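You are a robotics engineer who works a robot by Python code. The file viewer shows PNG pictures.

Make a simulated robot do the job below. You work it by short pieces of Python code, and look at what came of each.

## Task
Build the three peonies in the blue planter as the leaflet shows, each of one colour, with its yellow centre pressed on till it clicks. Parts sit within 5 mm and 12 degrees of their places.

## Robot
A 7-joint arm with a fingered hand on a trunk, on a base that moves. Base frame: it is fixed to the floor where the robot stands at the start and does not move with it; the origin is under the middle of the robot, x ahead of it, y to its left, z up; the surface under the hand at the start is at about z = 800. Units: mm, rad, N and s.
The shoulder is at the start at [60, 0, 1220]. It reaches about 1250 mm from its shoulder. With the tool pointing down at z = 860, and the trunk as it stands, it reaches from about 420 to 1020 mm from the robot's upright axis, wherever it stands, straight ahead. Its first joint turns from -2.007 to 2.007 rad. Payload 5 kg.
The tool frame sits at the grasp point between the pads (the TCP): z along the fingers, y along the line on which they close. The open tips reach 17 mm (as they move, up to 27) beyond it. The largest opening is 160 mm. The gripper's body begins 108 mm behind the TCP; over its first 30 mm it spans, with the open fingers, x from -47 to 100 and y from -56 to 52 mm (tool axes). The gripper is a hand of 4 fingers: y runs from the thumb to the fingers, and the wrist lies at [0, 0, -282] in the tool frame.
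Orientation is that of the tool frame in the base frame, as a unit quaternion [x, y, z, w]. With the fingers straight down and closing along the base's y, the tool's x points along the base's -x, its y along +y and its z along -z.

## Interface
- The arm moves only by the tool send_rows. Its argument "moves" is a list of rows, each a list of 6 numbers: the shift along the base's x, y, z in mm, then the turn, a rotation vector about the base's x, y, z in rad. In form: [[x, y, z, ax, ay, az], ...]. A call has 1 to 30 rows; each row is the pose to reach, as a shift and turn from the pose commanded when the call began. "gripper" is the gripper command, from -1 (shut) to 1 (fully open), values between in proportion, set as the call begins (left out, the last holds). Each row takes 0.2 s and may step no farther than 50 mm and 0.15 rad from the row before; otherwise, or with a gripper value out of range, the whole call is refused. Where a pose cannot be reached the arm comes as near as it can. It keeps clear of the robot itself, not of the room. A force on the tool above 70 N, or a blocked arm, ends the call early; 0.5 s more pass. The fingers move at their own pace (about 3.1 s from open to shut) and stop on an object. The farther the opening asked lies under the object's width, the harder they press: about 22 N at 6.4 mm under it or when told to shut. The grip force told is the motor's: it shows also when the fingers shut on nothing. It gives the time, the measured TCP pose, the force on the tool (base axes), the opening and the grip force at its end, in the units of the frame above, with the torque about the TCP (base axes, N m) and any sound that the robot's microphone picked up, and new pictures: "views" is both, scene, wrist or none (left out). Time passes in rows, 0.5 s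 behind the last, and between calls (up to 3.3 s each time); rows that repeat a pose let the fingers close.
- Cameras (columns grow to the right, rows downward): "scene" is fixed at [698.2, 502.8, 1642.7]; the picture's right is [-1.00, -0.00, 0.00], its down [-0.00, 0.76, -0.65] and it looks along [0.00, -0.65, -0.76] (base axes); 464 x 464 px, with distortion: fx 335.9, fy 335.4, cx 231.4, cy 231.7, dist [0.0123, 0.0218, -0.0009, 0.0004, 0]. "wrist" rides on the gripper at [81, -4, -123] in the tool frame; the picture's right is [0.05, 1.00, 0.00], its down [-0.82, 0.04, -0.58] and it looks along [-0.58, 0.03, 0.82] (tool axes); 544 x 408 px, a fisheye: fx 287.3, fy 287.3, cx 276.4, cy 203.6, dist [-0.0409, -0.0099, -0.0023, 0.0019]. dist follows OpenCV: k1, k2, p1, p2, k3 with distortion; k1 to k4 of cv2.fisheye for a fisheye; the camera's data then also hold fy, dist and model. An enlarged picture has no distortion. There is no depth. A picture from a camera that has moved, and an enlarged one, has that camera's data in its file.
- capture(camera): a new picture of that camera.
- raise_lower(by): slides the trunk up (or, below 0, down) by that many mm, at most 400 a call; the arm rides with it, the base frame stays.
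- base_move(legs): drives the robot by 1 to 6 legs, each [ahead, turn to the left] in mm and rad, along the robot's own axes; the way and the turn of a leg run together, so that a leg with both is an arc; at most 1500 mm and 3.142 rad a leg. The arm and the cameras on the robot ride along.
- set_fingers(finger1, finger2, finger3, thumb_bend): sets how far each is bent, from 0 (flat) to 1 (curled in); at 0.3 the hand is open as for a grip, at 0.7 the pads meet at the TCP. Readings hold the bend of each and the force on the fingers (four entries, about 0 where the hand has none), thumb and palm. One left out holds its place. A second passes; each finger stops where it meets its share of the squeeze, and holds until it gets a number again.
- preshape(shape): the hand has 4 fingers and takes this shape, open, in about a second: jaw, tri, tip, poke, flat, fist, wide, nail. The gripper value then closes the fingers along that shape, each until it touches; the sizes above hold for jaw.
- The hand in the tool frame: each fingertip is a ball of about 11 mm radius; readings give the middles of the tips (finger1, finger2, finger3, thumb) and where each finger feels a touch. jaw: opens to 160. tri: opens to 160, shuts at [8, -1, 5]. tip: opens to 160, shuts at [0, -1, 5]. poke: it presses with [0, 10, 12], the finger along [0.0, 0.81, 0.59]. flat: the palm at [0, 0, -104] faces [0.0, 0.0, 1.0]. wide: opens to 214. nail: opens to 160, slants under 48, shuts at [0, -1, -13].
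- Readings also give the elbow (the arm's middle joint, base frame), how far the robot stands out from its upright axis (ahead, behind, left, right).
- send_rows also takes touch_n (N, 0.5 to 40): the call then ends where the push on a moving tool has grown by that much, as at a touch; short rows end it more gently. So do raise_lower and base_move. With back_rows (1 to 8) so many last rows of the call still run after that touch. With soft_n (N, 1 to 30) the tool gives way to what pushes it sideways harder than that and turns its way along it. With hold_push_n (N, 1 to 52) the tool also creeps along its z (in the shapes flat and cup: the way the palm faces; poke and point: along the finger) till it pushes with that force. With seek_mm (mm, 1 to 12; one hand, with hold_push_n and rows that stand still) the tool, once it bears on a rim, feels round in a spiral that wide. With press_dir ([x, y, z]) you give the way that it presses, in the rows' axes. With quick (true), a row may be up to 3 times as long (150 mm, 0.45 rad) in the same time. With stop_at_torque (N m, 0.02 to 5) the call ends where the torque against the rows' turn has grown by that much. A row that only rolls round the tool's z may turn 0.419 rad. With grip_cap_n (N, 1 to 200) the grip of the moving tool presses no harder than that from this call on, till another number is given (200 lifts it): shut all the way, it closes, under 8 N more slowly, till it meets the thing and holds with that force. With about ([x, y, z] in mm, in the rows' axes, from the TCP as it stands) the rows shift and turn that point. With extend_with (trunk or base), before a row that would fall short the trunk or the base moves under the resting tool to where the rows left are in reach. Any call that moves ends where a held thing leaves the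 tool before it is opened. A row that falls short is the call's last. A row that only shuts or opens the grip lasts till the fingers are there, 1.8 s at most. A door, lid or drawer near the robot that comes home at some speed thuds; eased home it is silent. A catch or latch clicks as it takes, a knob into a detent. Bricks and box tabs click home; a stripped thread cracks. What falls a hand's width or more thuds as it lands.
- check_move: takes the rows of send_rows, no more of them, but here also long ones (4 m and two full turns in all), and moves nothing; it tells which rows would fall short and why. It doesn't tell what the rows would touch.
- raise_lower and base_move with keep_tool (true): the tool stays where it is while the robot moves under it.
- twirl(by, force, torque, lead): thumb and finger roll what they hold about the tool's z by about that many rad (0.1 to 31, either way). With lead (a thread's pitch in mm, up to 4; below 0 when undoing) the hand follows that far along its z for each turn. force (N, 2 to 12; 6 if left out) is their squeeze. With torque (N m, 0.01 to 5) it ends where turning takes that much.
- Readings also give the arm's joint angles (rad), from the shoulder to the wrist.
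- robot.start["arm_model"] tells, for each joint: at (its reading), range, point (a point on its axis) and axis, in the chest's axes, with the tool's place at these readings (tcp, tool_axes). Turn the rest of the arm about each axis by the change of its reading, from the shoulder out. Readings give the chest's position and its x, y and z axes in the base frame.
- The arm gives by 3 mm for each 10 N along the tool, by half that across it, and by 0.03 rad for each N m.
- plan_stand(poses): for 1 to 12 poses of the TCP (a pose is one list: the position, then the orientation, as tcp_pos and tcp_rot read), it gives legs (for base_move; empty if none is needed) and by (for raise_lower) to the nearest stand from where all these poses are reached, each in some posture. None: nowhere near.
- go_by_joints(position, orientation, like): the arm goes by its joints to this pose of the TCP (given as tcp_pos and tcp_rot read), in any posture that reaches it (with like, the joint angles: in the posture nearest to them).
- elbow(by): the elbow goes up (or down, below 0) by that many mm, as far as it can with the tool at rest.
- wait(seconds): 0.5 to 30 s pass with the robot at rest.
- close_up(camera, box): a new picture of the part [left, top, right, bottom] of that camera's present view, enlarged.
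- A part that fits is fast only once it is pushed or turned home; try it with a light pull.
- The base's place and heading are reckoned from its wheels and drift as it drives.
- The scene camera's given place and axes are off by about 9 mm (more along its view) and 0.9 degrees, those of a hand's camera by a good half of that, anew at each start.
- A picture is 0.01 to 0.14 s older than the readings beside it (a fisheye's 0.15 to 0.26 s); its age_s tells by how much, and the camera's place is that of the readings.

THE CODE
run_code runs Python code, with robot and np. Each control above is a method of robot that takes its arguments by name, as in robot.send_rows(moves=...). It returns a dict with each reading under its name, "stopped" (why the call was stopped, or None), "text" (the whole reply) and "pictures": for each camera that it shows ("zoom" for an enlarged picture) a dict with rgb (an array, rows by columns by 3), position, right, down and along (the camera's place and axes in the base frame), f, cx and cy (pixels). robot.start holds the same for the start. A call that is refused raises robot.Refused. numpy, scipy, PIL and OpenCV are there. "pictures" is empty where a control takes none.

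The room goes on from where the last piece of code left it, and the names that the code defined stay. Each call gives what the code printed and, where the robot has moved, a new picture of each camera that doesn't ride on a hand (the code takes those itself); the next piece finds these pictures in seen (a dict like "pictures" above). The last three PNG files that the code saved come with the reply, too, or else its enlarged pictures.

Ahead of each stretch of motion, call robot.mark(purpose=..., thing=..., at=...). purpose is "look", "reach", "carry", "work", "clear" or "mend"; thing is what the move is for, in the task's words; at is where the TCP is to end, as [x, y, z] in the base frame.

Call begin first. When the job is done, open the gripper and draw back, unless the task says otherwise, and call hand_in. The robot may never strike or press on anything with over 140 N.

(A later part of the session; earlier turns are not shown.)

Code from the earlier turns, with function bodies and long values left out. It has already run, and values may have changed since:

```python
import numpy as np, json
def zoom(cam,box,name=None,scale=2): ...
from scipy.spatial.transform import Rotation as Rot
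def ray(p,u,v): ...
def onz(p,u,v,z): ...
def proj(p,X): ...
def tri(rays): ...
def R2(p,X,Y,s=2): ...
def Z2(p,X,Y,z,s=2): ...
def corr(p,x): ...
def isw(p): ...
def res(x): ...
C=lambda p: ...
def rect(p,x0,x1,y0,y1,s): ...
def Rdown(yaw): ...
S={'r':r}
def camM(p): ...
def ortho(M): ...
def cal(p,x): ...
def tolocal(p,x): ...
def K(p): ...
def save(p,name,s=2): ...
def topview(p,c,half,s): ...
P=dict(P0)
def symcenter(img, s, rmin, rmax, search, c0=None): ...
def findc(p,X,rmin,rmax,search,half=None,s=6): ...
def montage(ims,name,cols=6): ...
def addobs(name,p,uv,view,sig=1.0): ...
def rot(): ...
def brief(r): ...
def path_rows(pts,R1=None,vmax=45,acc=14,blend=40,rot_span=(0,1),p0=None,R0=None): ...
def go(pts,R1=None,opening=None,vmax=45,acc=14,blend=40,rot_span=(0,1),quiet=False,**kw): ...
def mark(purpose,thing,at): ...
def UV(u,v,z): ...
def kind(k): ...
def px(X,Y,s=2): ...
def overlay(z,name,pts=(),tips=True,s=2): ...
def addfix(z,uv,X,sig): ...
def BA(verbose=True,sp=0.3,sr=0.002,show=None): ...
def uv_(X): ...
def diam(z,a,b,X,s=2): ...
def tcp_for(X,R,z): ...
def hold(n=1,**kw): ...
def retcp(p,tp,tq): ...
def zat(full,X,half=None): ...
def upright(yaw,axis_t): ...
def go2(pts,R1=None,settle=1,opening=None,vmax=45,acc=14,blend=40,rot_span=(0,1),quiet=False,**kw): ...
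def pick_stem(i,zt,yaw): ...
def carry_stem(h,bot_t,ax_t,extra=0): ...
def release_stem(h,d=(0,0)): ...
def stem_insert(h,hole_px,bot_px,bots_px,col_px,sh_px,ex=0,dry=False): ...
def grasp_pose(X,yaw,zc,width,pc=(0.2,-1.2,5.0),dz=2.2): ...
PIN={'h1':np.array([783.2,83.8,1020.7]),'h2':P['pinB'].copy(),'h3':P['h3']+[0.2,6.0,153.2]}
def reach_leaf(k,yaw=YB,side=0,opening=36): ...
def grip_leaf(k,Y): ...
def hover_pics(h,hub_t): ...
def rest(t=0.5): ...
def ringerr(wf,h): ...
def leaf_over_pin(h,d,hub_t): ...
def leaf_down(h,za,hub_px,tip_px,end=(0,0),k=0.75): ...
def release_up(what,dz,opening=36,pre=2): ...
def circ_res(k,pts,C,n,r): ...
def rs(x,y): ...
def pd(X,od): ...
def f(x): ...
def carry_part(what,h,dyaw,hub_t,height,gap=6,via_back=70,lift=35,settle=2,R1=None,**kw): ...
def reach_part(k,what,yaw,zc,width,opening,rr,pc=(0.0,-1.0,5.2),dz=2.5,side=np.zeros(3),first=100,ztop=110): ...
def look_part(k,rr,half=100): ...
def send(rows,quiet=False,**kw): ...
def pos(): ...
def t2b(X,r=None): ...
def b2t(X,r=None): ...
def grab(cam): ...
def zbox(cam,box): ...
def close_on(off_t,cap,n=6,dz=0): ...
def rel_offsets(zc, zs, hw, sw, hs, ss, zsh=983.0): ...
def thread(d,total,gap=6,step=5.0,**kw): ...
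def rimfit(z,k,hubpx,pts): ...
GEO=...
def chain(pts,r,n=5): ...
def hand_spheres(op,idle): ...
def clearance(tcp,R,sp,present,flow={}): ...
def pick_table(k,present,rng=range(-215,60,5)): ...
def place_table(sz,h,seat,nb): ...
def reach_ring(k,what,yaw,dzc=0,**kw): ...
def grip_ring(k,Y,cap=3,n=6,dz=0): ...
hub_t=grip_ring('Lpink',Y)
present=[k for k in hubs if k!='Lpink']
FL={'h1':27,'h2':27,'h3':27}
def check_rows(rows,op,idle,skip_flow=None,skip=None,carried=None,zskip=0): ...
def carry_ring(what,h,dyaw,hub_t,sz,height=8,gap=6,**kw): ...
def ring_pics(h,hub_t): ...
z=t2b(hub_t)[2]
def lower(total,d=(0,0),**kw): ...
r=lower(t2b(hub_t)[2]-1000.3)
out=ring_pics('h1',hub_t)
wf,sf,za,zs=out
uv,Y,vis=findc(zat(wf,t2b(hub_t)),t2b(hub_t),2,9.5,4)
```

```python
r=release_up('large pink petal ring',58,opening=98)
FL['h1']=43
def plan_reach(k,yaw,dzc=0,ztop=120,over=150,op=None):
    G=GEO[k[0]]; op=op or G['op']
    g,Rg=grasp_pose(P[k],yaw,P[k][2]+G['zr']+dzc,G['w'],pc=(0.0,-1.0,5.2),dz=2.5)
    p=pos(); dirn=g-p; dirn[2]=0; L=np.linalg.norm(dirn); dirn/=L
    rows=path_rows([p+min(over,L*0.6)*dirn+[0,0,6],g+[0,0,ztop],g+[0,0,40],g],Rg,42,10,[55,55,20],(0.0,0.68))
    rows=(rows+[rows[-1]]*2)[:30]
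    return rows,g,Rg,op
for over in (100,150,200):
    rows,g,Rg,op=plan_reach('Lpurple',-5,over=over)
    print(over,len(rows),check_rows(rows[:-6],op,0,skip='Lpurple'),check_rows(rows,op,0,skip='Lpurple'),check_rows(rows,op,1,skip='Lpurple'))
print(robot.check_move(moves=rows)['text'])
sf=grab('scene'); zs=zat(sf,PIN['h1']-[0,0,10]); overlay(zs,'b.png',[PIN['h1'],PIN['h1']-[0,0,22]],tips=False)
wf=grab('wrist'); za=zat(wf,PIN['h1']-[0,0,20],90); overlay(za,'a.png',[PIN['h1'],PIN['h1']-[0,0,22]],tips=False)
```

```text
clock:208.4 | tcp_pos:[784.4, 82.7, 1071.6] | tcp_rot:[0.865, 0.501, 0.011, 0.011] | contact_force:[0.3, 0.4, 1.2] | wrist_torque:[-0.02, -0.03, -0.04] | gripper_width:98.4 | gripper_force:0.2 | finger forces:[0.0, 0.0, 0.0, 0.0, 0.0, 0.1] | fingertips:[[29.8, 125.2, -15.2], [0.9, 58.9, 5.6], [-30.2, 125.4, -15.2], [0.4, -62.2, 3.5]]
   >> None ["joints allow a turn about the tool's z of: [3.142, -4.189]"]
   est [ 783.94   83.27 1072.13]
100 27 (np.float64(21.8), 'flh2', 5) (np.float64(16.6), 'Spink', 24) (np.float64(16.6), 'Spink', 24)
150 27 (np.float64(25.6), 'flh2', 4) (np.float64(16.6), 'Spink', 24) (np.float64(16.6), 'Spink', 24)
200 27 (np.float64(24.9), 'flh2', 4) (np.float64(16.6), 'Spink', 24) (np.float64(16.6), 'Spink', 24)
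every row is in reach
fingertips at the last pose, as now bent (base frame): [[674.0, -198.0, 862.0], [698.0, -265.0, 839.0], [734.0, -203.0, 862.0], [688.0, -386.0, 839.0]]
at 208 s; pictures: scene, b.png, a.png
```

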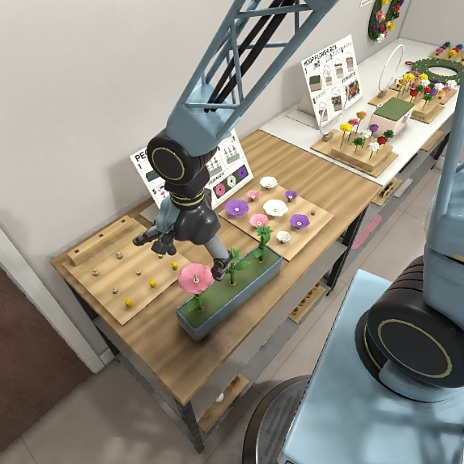

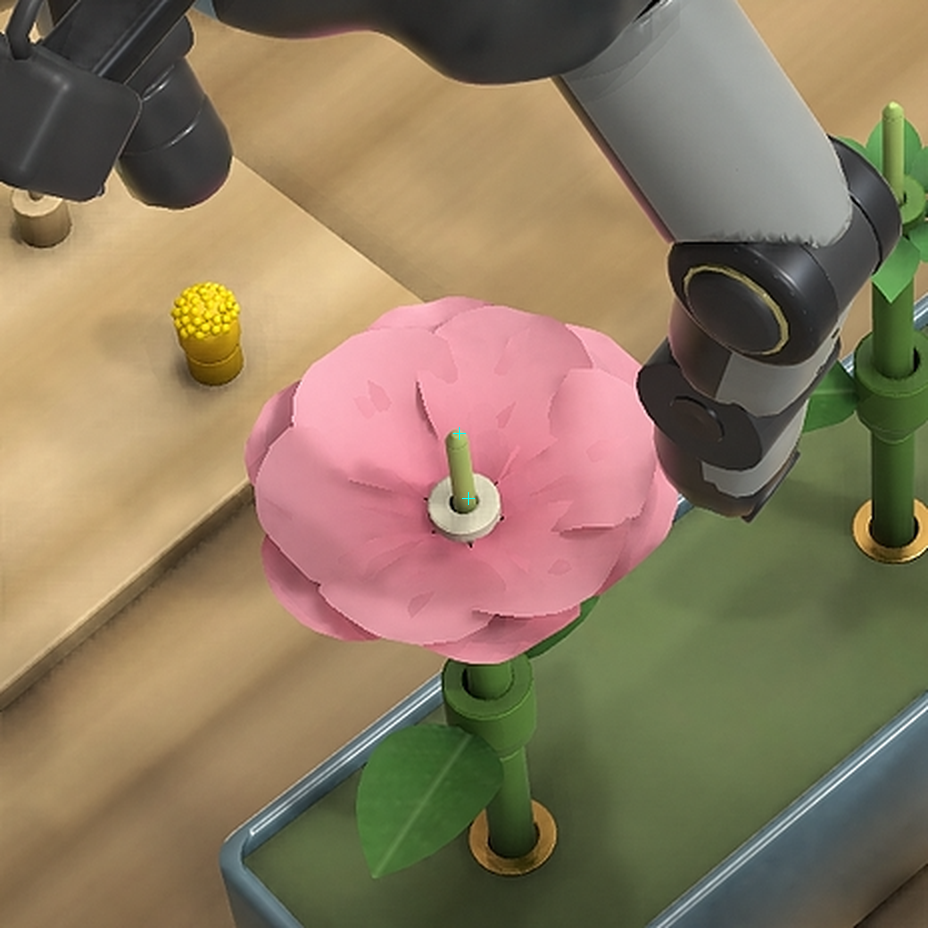

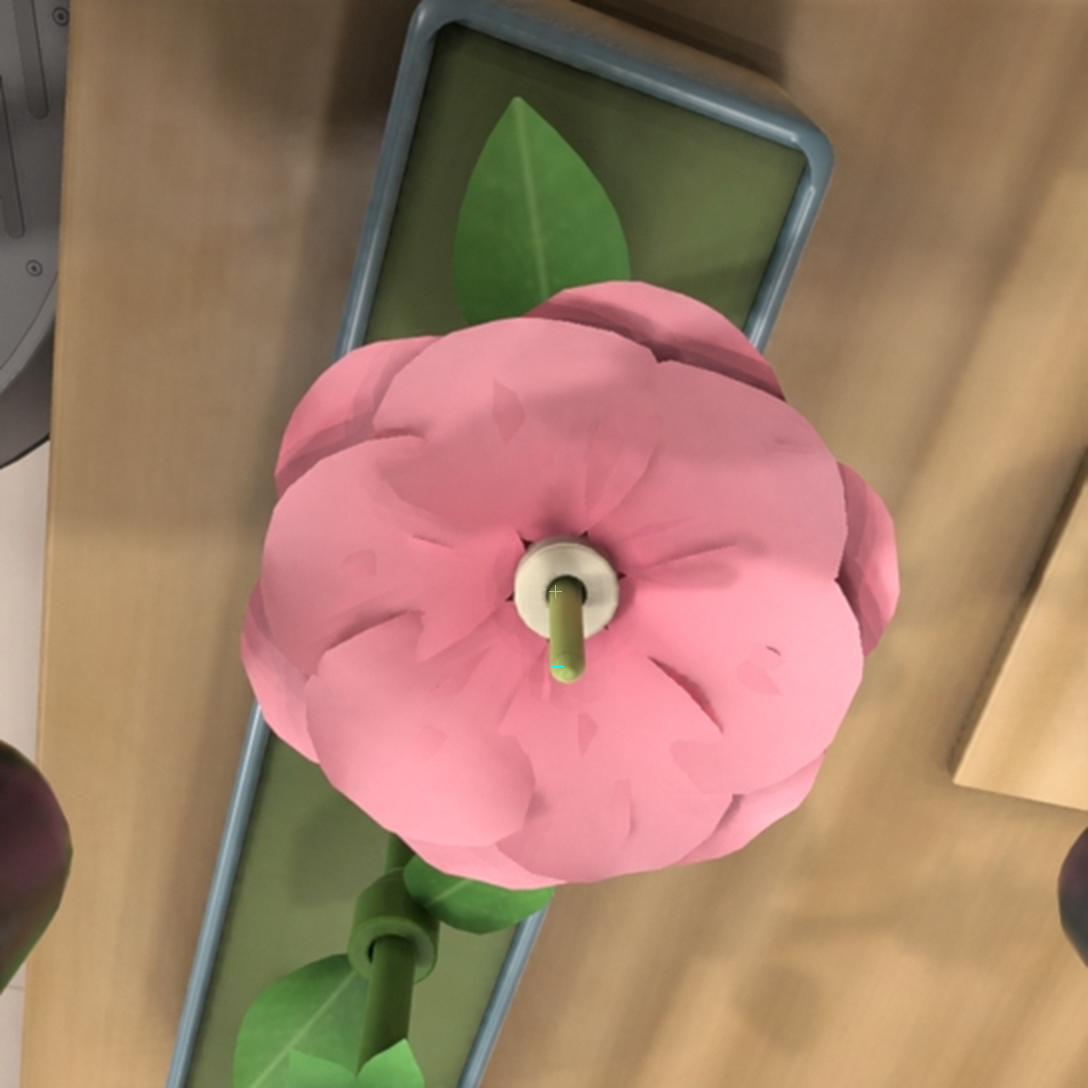

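```python
print('tip',tri([R2(K(zs),457,434),R2(K(za),568,676)]),'hub',tri([R2(K(zs),464,506),R2(K(za),567,590)]))
print(Z2(K(zs),457,434,1020.3))
def do_reach(k,what,yaw,over=150,**kw):
    rows,g,Rg,op=plan_reach(k,yaw,over=over,**kw)
    w_=check_rows(rows,op,0,skip=k); print(len(rows),'rows, clearance',w_); assert w_[0]>2.0
    mark('reach',what,g)
    return send(rows,gripper=op/80-1)
r=do_reach('Lpurple','large purple petal ring',-5)
```

```text
tip (array([ 783.65,   81.48, 1018.12]), [0.7812245354954861, 0.7812245354956014]) hub (array([784.24,  81.88, 993.9 ]), [0.6561829949128651, 0.6561829949130243])
[ 783.64   83.82 1020.3 ]
27 rows, clearance (np.float64(16.6), 'Spink', 24)
clock:214.2 | tcp_pos:[692.4, -325.5, 843.1] | tcp_rot:[0.046, 0.999, 0.012, 0.0] | contact_force:[0.5, -0.2, 0.2] | wrist_torque:[0.03, -0.03, 0.02] | gripper_width:98.4 | gripper_force:0.0 | finger forces:[0.0, 0.1, 0.0, 0.0, 0.1, 0.0] | fingertips:[[29.8, 125.2, -15.2], [0.9, 58.9, 5.6], [-30.2, 125.4, -15.2], [0.4, -62.2, 3.5]]
   >> None ['mean force: [-0.24, -0.47, -0.09]', "joints allow a turn about the tool's z of: [6.283, -1.222]"]
   est [ 692.61 -324.86  843.18]
at 214 s; pictures: scene
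```

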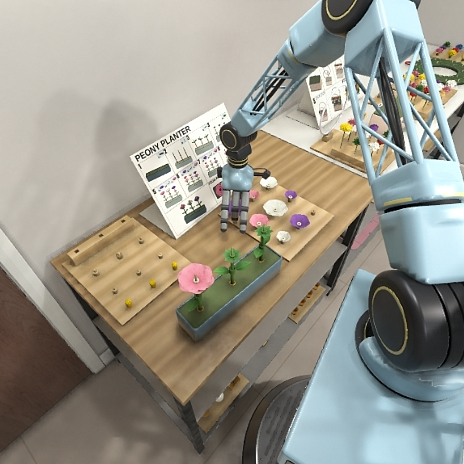

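```python
Y=look_part('Lpurple',(2,9.5),130)
```

```text
seen-model [ 1.   -0.37  0.  ] in tool [-1.12 -1.21 14.46]
at 214 s; pictures: a.png
```

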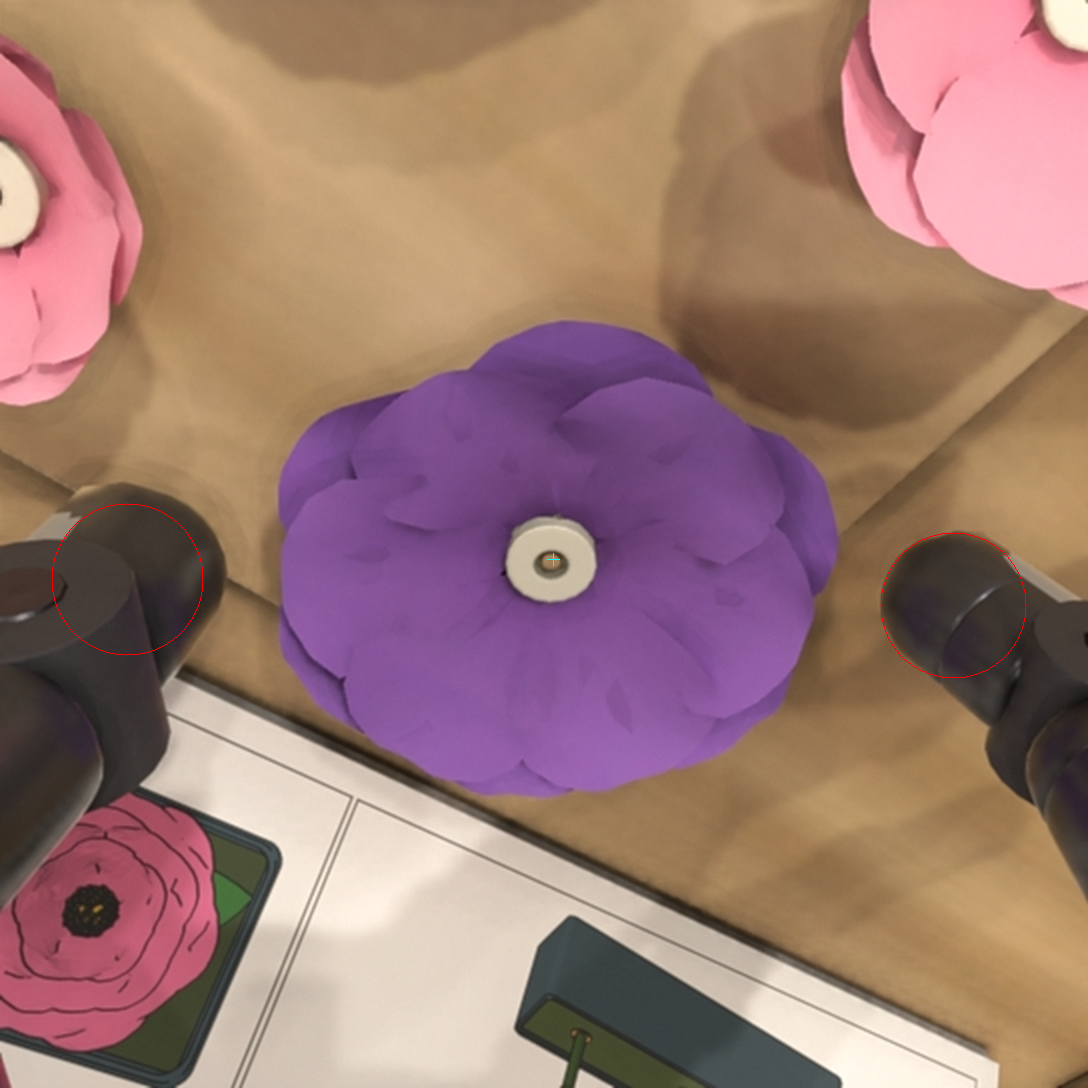

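```python
hub_t=grip_ring('Lpurple',Y)
```

```text
clock:216.5 | tcp_pos:[693.0, -325.6, 843.5] | tcp_rot:[0.046, 0.999, 0.012, 0.0] | contact_force:[-0.3, 0.4, -0.5] | wrist_torque:[-0.02, -0.02, 0.01] | gripper_width:77.8 | gripper_force:2.7 | finger forces:[0.0, 2.3, 0.0, 0.1, 2.2, 0.0] | fingertips:[[30.0, 111.4, -5.2], [-0.4, 46.9, 6.4], [-30.0, 112.2, -4.5], [0.3, -54.7, 3.5]]
   >> None ['mean force: [-0.03, 0.23, -0.13]', 'touch: [-, [2.7, 38.0, 4.6], -, [-1.4, -43.2, 3.7]]', "joints allow a turn about the tool's z of: [6.283, -1.222]"]
   est [ 693.36 -325.44  843.28]
hub in tool [-0.83 -2.41 14.53] moved [ 0.36 -1.75  0.  ]
at 217 s; pictures: scene, a.png
```

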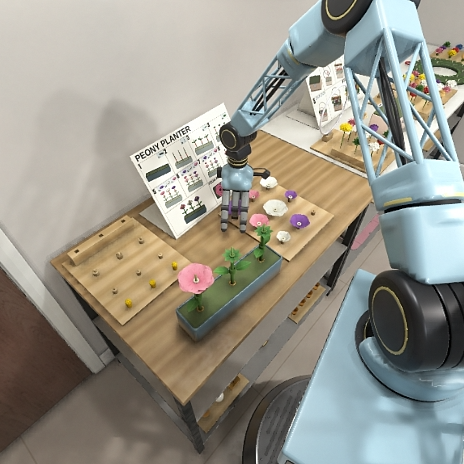

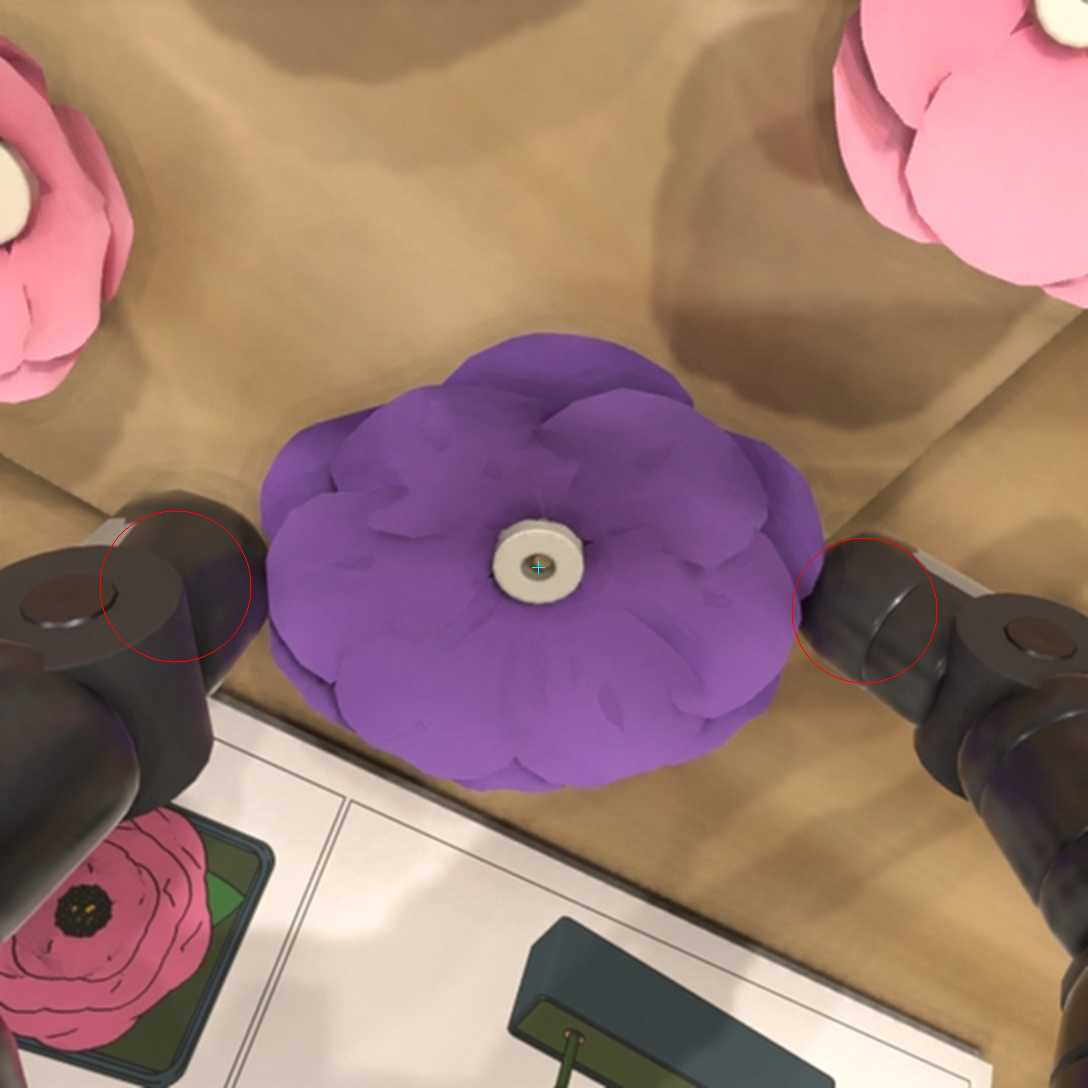

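```python
present.remove('Lpurple')
r=carry_ring('large purple petal ring','h3',-127,hub_t,'L',height=7,gap=6,grip_cap_n=4)
```

```text
29 rows, clearance (np.float64(21.0), 'flh3', 23)
clock:222.7 | tcp_pos:[624.7, -78.5, 1047.9] | tcp_rot:[0.913, 0.408, 0.001, 0.009] | contact_force:[0.2, -0.3, 0.0] | wrist_torque:[0.01, 0.0, 0.0] | gripper_width:76.0 | gripper_force:3.7 | finger forces:[0.0, 3.2, 0.0, 0.1, 3.4, 0.1] | fingertips:[[29.6, 105.9, -1.4], [-0.9, 46.1, 5.8], [-30.2, 106.0, -1.2], [0.3, -54.7, 3.5]]
   >> None ['mean force: [-0.04, 0.08, -0.37]', 'touch: [-, [2.5, 37.8, 2.6], -, [-1.4, -43.2, 4.0]]', "joints allow a turn about the tool's z of: [4.363, -3.84]"]
   est [ 623.45  -79.38 1048.09]
at 223 s; pictures: scene
```

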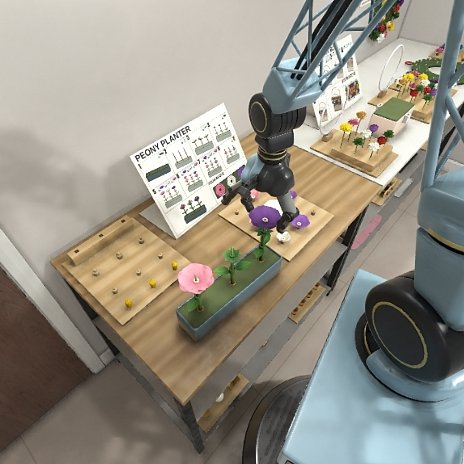

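```python
wf,sf,za,zs=ring_pics('h3',hub_t)
uv,Y,vis=findc(zat(wf,t2b(hub_t)),t2b(hub_t),2,9.5,5); print('wrist hub',Y,b2t(Y))
uv,Ys,vis=findc(zs,t2b(hub_t),2,8,5); print('scene hub',Ys, 'PIN',PIN['h3'])
```

```text
wrist hub [ 620.41  -79.29 1033.53] [-1.88 -2.57 14.53]
scene hub [ 620.42  -78.89 1033.53] PIN [ 620.84  -78.98 1020.59]
at 223 s; pictures: a.png, b.png
```

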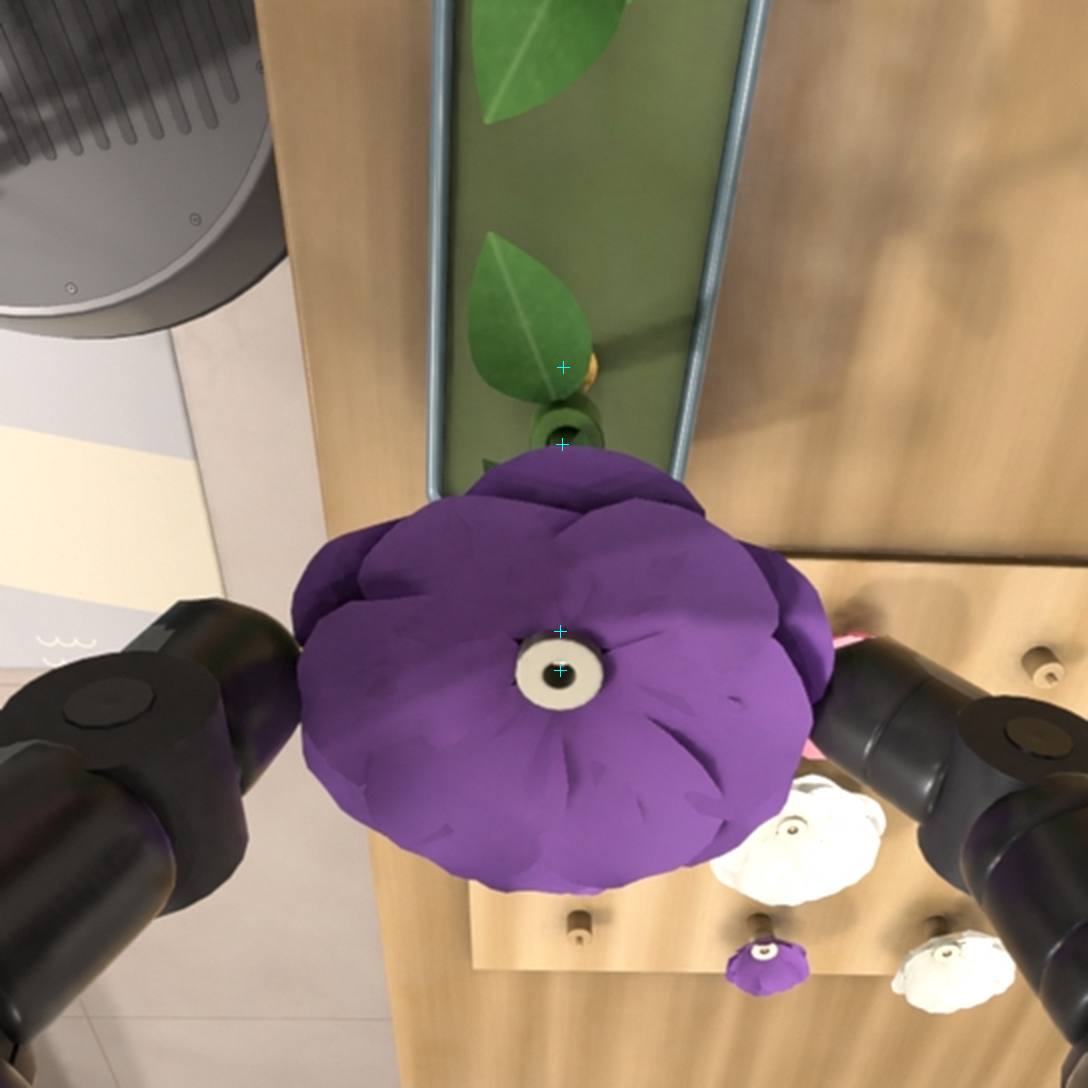

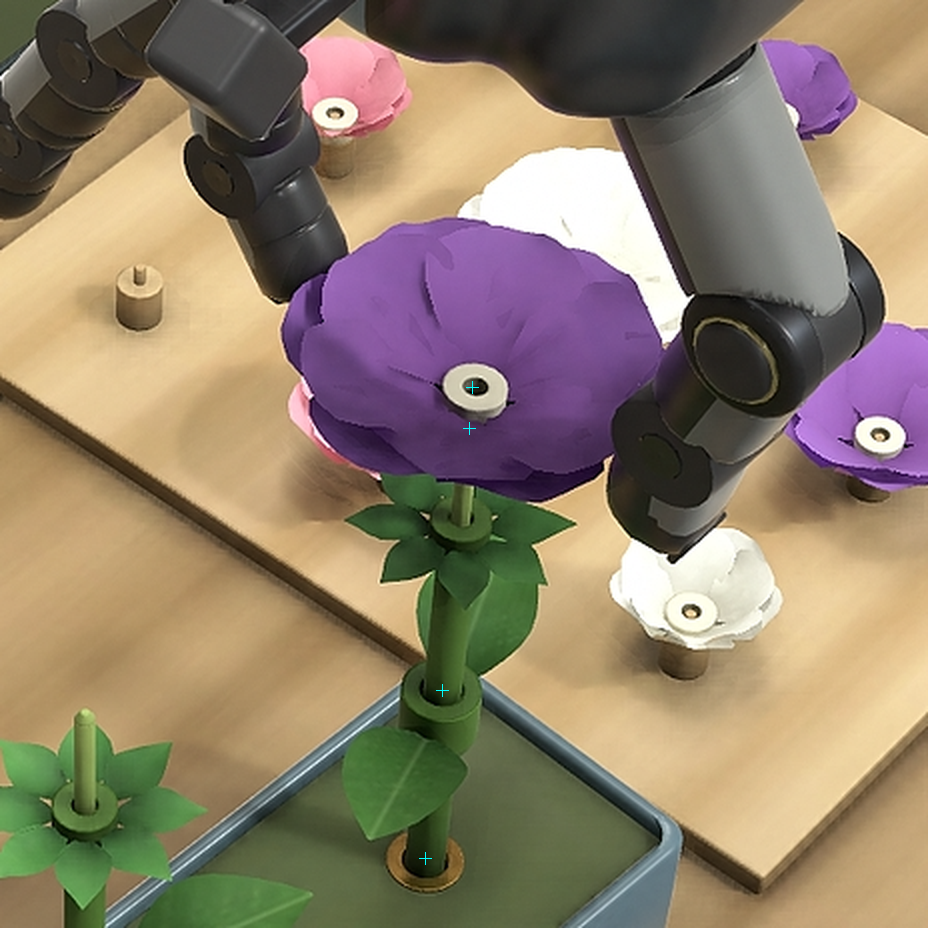

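```python
print('sepal hub',Z2(K(zs),463,519,990.3))
tot=t2b(hub_t)[2]-999.3
mark('carry','large purple petal ring',pos()+[0.2,0,-tot])
r=thread((0.2,0.0),tot)
print(r['contact_force'],r['finger forces'])
wf,sf,za,zs=ring_pics('h3',hub_t)
```

```text
sepal hub [620.01 -79.72 990.3 ]
clock:225.8 | tcp_pos:[624.2, -79.5, 1014.5] | tcp_rot:[0.913, 0.408, 0.001, 0.009] | contact_force:[-0.5, -0.2, -0.3] | wrist_torque:[-0.01, 0.01, -0.01] | gripper_width:76.0 | gripper_force:3.2 | finger forces:[0.1, 3.2, 0.1, 0.0, 3.5, 0.0] | fingertips:[[29.6, 105.9, -1.4], [-0.9, 46.1, 5.8], [-30.2, 106.0, -1.2], [0.3, -54.7, 3.5]]
   >> None ['touch: [-, [0.8, 38.2, 2.6], -, [-1.3, -42.2, 4.3]]', "joints allow a turn about the tool's z of: [4.363, -3.84]"]
   est [ 623.82  -79.42 1014.05]
[-0.5, -0.2, -0.3] [0.1, 3.2, 0.1, 0.0, 3.5, 0.0]
at 226 s; pictures: scene, a.png, b.png
```

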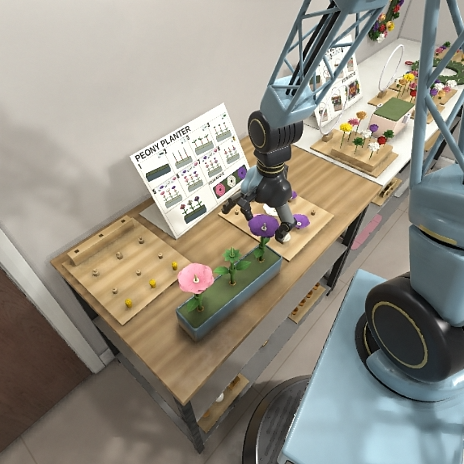

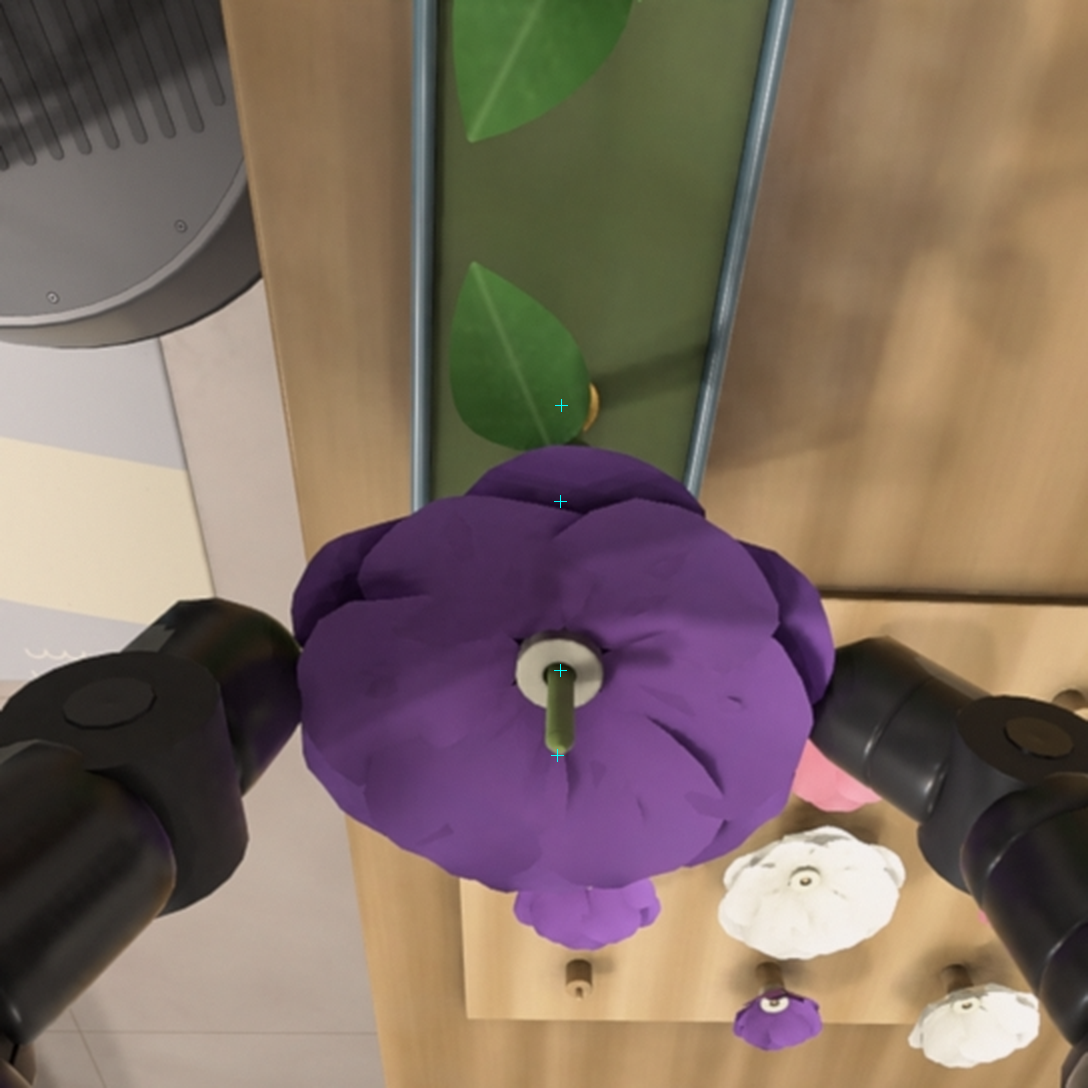

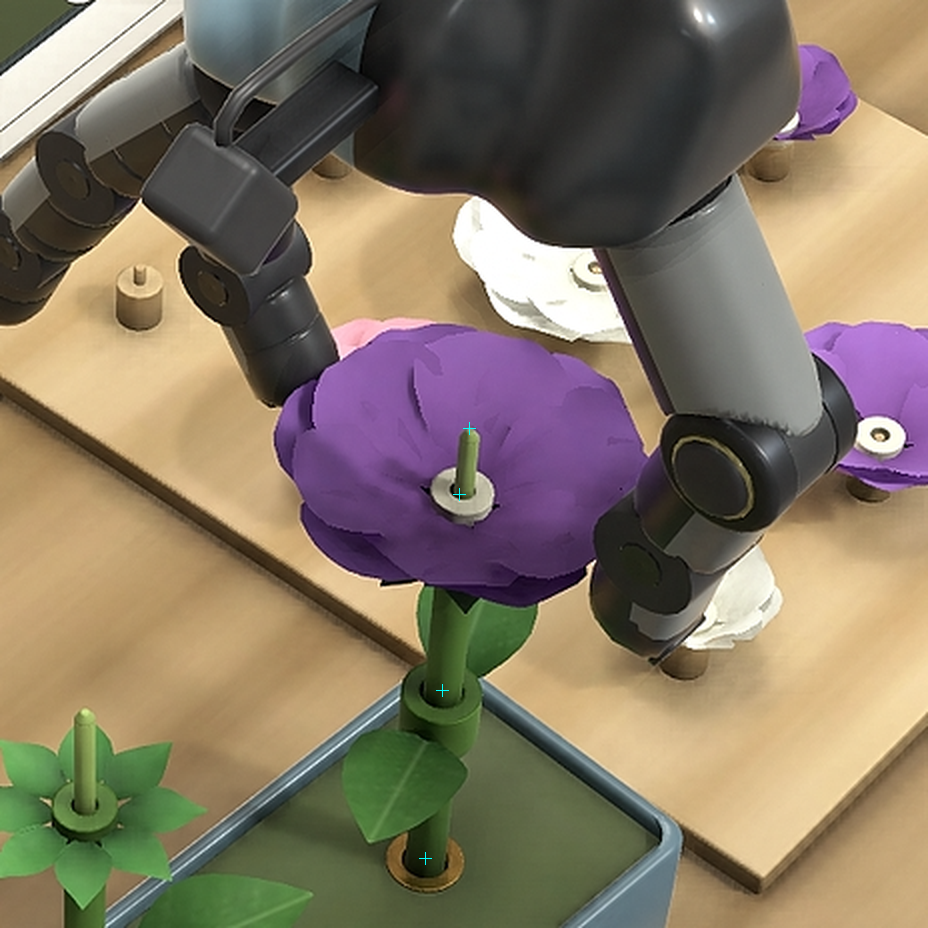

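```python
r=release_up('large purple petal ring',58,opening=98)
FL['h3']=43
def after_pics(h):
    sf=grab('scene'); zs=zat(sf,PIN[h]-[0,0,10]); overlay(zs,'b.png',[PIN[h],PIN[h]-[0,0,24]],tips=False)
    wf=grab('wrist'); za=zat(wf,PIN[h]-[0,0,20],90); overlay(za,'c.png',[PIN[h],PIN[h]-[0,0,24]],tips=False)
    return zs,za
AP={}
AP['Lpurple']=after_pics('h3')
r=do_reach('Lwhite','large white petal ring',-90,over=110)
```

```text
clock:228.6 | tcp_pos:[624.0, -78.9, 1073.6] | tcp_rot:[0.913, 0.408, 0.001, 0.01] | contact_force:[-0.4, -0.3, 0.3] | wrist_torque:[-0.03, 0.0, 0.03] | gripper_width:97.6 | gripper_force:0.0 | finger forces:[0.0, 0.0, 0.1, 0.1, 0.1, 0.1] | fingertips:[[30.0, 125.3, -14.6], [-0.7, 59.3, 6.1], [-30.2, 124.6, -15.1], [0.4, -61.8, 3.8]]
   >> None ["joints allow a turn about the tool's z of: [3.491, -3.84]"]
   est [ 623.87  -79.26 1072.52]
15 rows, clearance (np.float64(20.1), 'Mpurple', 14)
clock:231.6 | tcp_pos:[559.3, -327.0, 842.6] | tcp_rot:[0.708, 0.707, 0.009, 0.009] | contact_force:[-0.4, 0.2, -0.1] | wrist_torque:[-0.01, 0.0, 0.01] | gripper_width:97.6 | gripper_force:0.0 | finger forces:[0.0, 0.0, 0.0, 0.0, 0.1, 0.0] | fingertips:[[30.0, 125.3, -14.6], [-0.7, 59.3, 6.1], [-30.2, 124.6, -15.1], [0.4, -61.8, 3.8]]
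   >> None ['mean force: [-0.02, 0.08, -0.3]', "joints allow a turn about the tool's z of: [5.236, -2.618]"]
   est [ 559.51 -326.56  843.03]
at 232 s; pictures: scene, b.png, c.png
```

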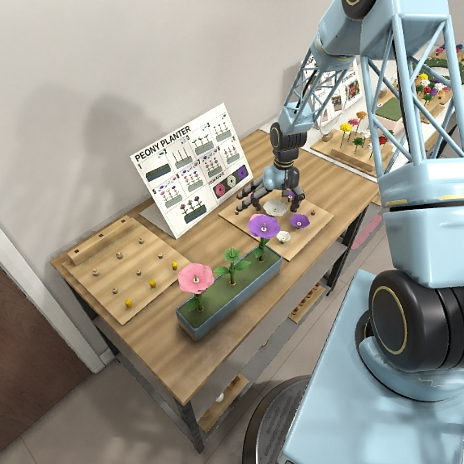

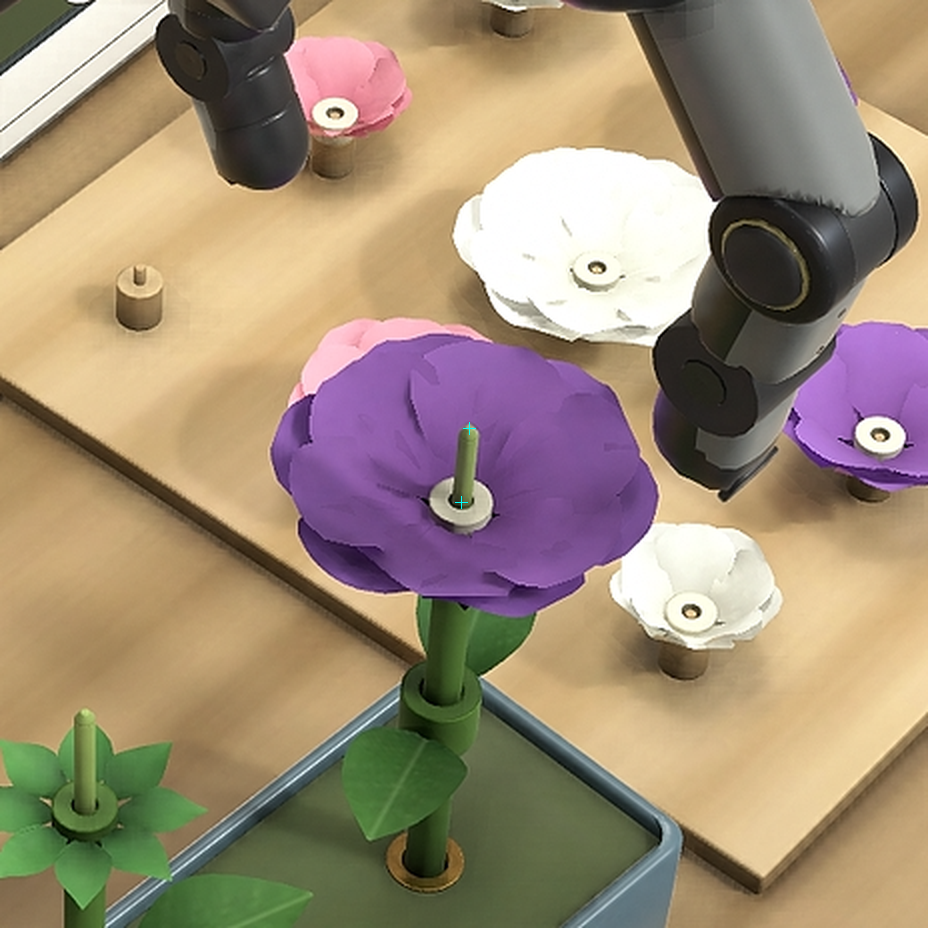

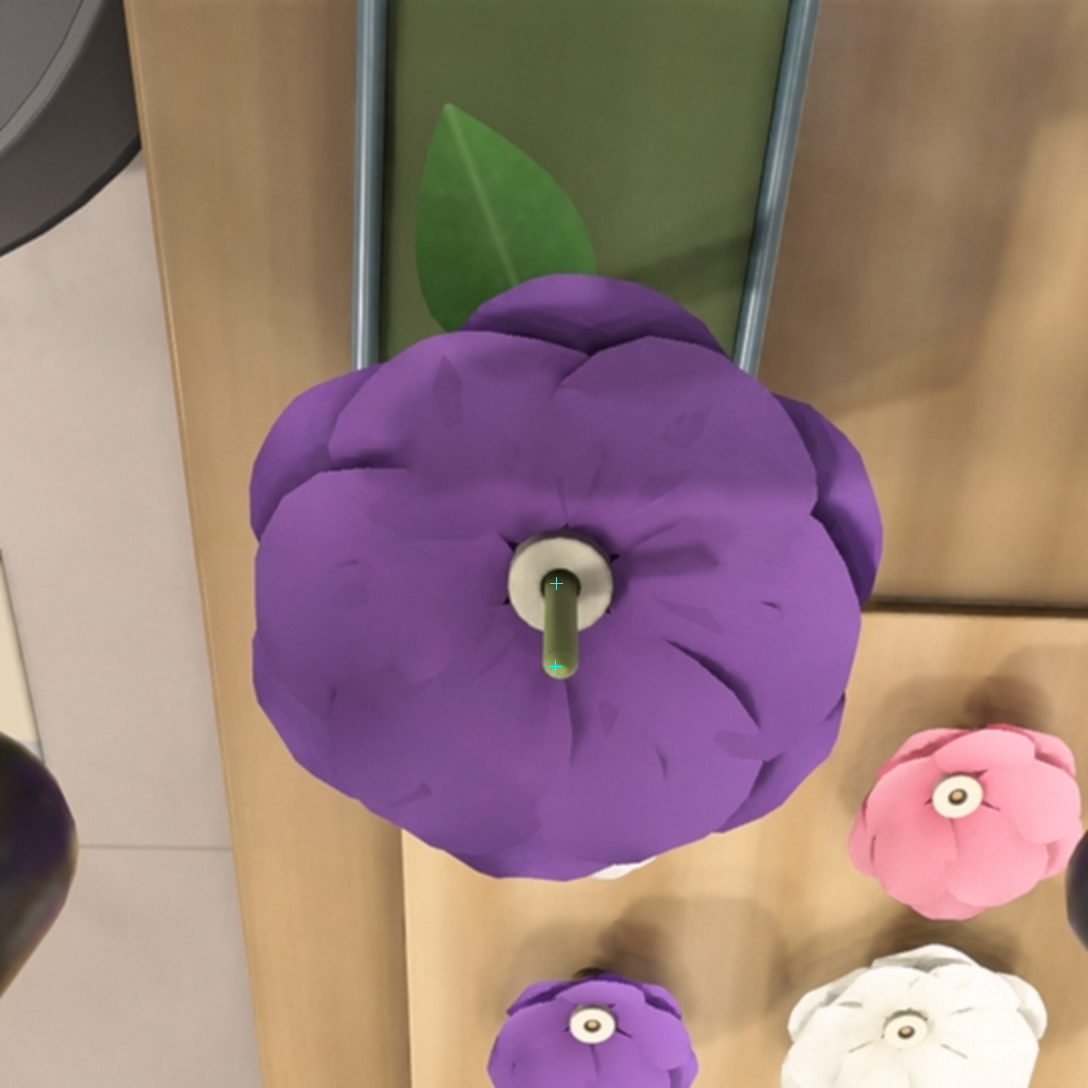

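```python
Y=look_part('Lwhite',(2,9.5),130)
```

```text
seen-model [ 1.23 -1.08  0.  ] in tool [-0.89  0.08 14.34]
at 232 s; pictures: a.png
```

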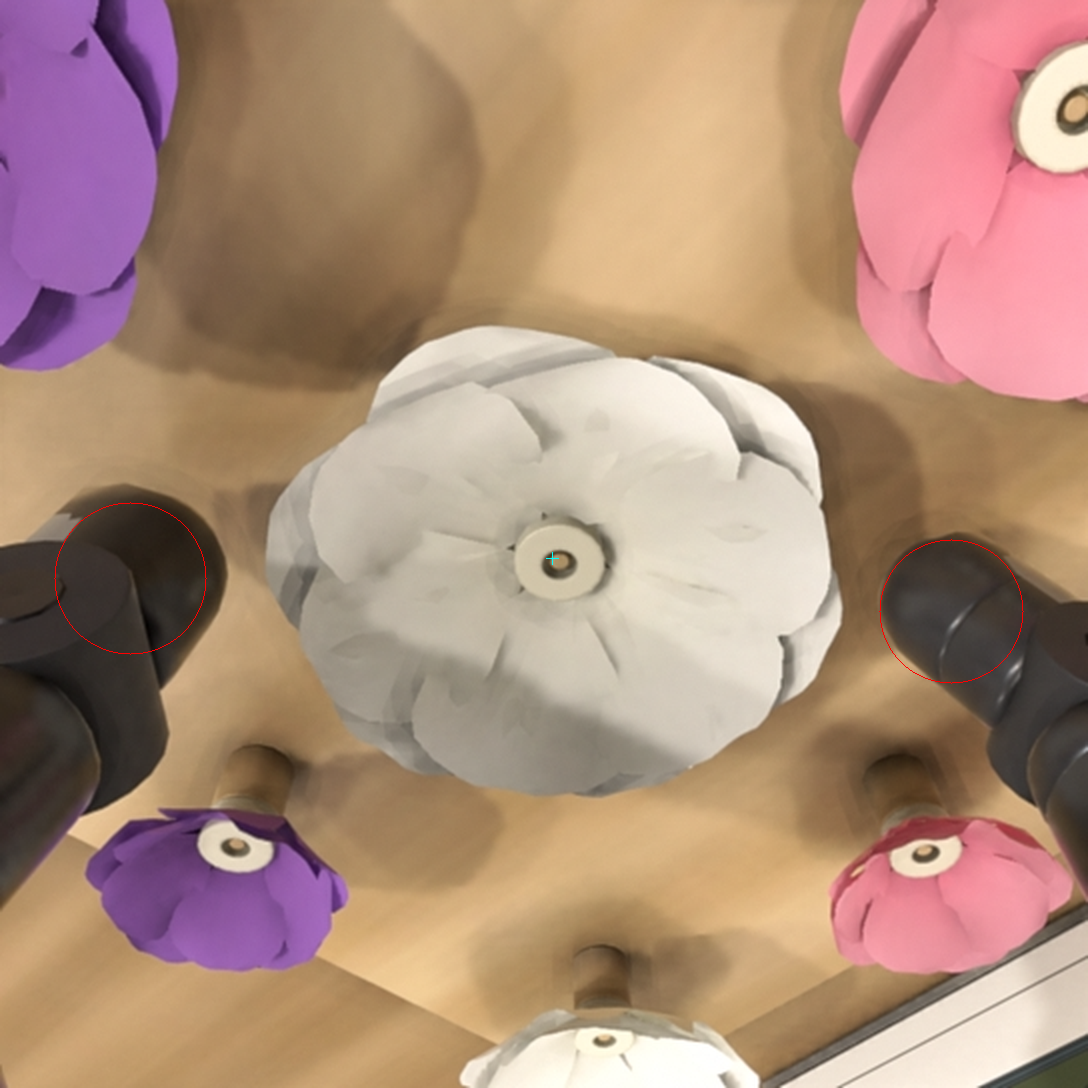

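```python
hub_t=grip_ring('Lwhite',Y)
```

```text
clock:233.9 | tcp_pos:[559.4, -327.6, 843.4] | tcp_rot:[0.708, 0.707, 0.009, 0.009] | contact_force:[0.7, -0.3, 0.8] | wrist_torque:[0.0, 0.02, 0.02] | gripper_width:79.4 | gripper_force:2.8 | finger forces:[0.0, 2.4, 0.0, 0.0, 2.0, 0.1] | fingertips:[[29.8, 111.1, -4.5], [0.4, 48.7, 6.1], [-29.9, 111.1, -4.5], [-0.2, -53.8, 3.8]]
   >> None ['mean force: [0.64, 0.08, 0.26]', 'touch: [-, [1.8, 40.1, 4.0], -, [-3.3, -42.6, 3.4]]', "joints allow a turn about the tool's z of: [5.236, -2.618]"]
   est [ 559.94 -327.4   843.14]
hub in tool [-0.83 -1.26 14.42] moved [-0.91 -0.78  0.  ]
at 234 s; pictures: scene, a.png
```

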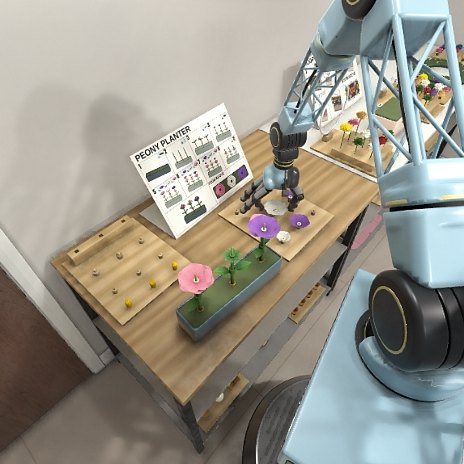

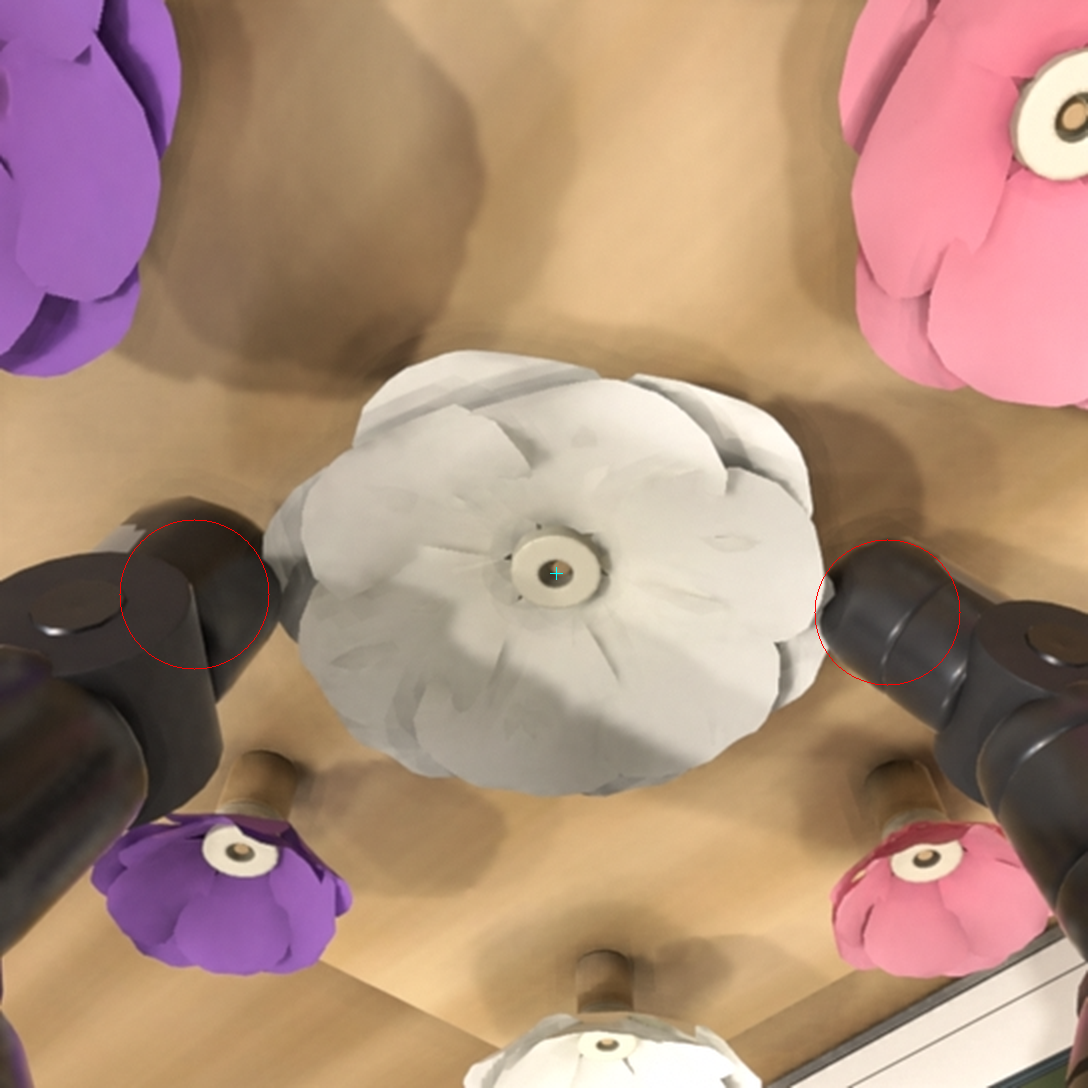

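```python
for yaw in (-94,-154):
    R=Rot.from_euler('z',yaw+90,degrees=True)*rot()
    t=np.array([*PIN['h2'][:2],999])-R.apply(hub_t)
    for op,idle in ((80,1),(98,0)):
        print(yaw,op,clearance(t,R,hand_spheres(op,idle),[],{'h1':43,'h3':43}))
```

```text
-94 80 (np.float64(5.106899983797014), 'flh1')
-94 98 (np.float64(16.536752319196655), 'flh1')
-154 80 (np.float64(40.10328638943891), 'flh3')
-154 98 (np.float64(50.696594286020144), 'flh3')
at 234 s; pictures: none, as the robot has not moved
```

```python
present.remove('Lwhite')
r=carry_ring('large white petal ring','h2',-65,hub_t,'L',height=7,gap=6,grip_cap_n=4)
```

```text
20 rows, clearance (np.float64(21.4), 'flh2', 15)
clock:238.0 | tcp_pos:[705.0, 3.0, 1048.6] | tcp_rot:[0.977, 0.214, 0.005, 0.015] | contact_force:[0.4, -0.3, 0.0] | wrist_torque:[0.02, -0.01, -0.02] | gripper_width:78.0 | gripper_force:3.9 | finger forces:[0.1, 3.2, 0.1, 0.0, 3.7, 0.0] | fingertips:[[29.9, 106.6, -1.5], [-0.1, 47.8, 6.0], [-30.2, 107.0, -1.0], [0.0, -53.5, 5.1]]
   >> None ['mean force: [-0.27, 0.32, -0.41]', 'touch: [-, [1.6, 40.1, 2.6], -, [-2.9, -43.4, 4.6]]', "joints allow a turn about the tool's z of: [3.84, -4.538]"]
   est [ 704.03    1.66 1048.12]
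at 238 s; pictures: scene
```

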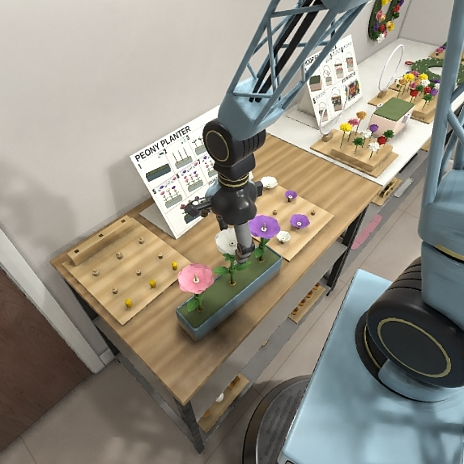

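```python
def measure(h):
    wf,sf,za,zs=ring_pics(h,hub_t)
    uv,Y,vis=findc(zat(wf,t2b(hub_t)),t2b(hub_t),2,9.5,5); print('wrist hub',Y,b2t(Y))
    uv,Ys,vis=findc(zs,t2b(hub_t),2,8,5); print('scene hub',Ys, 'PIN',PIN[h])
    return wf,sf,za,zs
wf,sf,za,zs=measure('h2')
```

```text
wrist hub [ 702.09    1.62 1033.66] [-1.83 -1.23 14.42]
scene hub [ 702.42    1.76 1033.66] PIN [ 702.48    1.56 1020.46]
at 238 s; pictures: a.png, b.png
```

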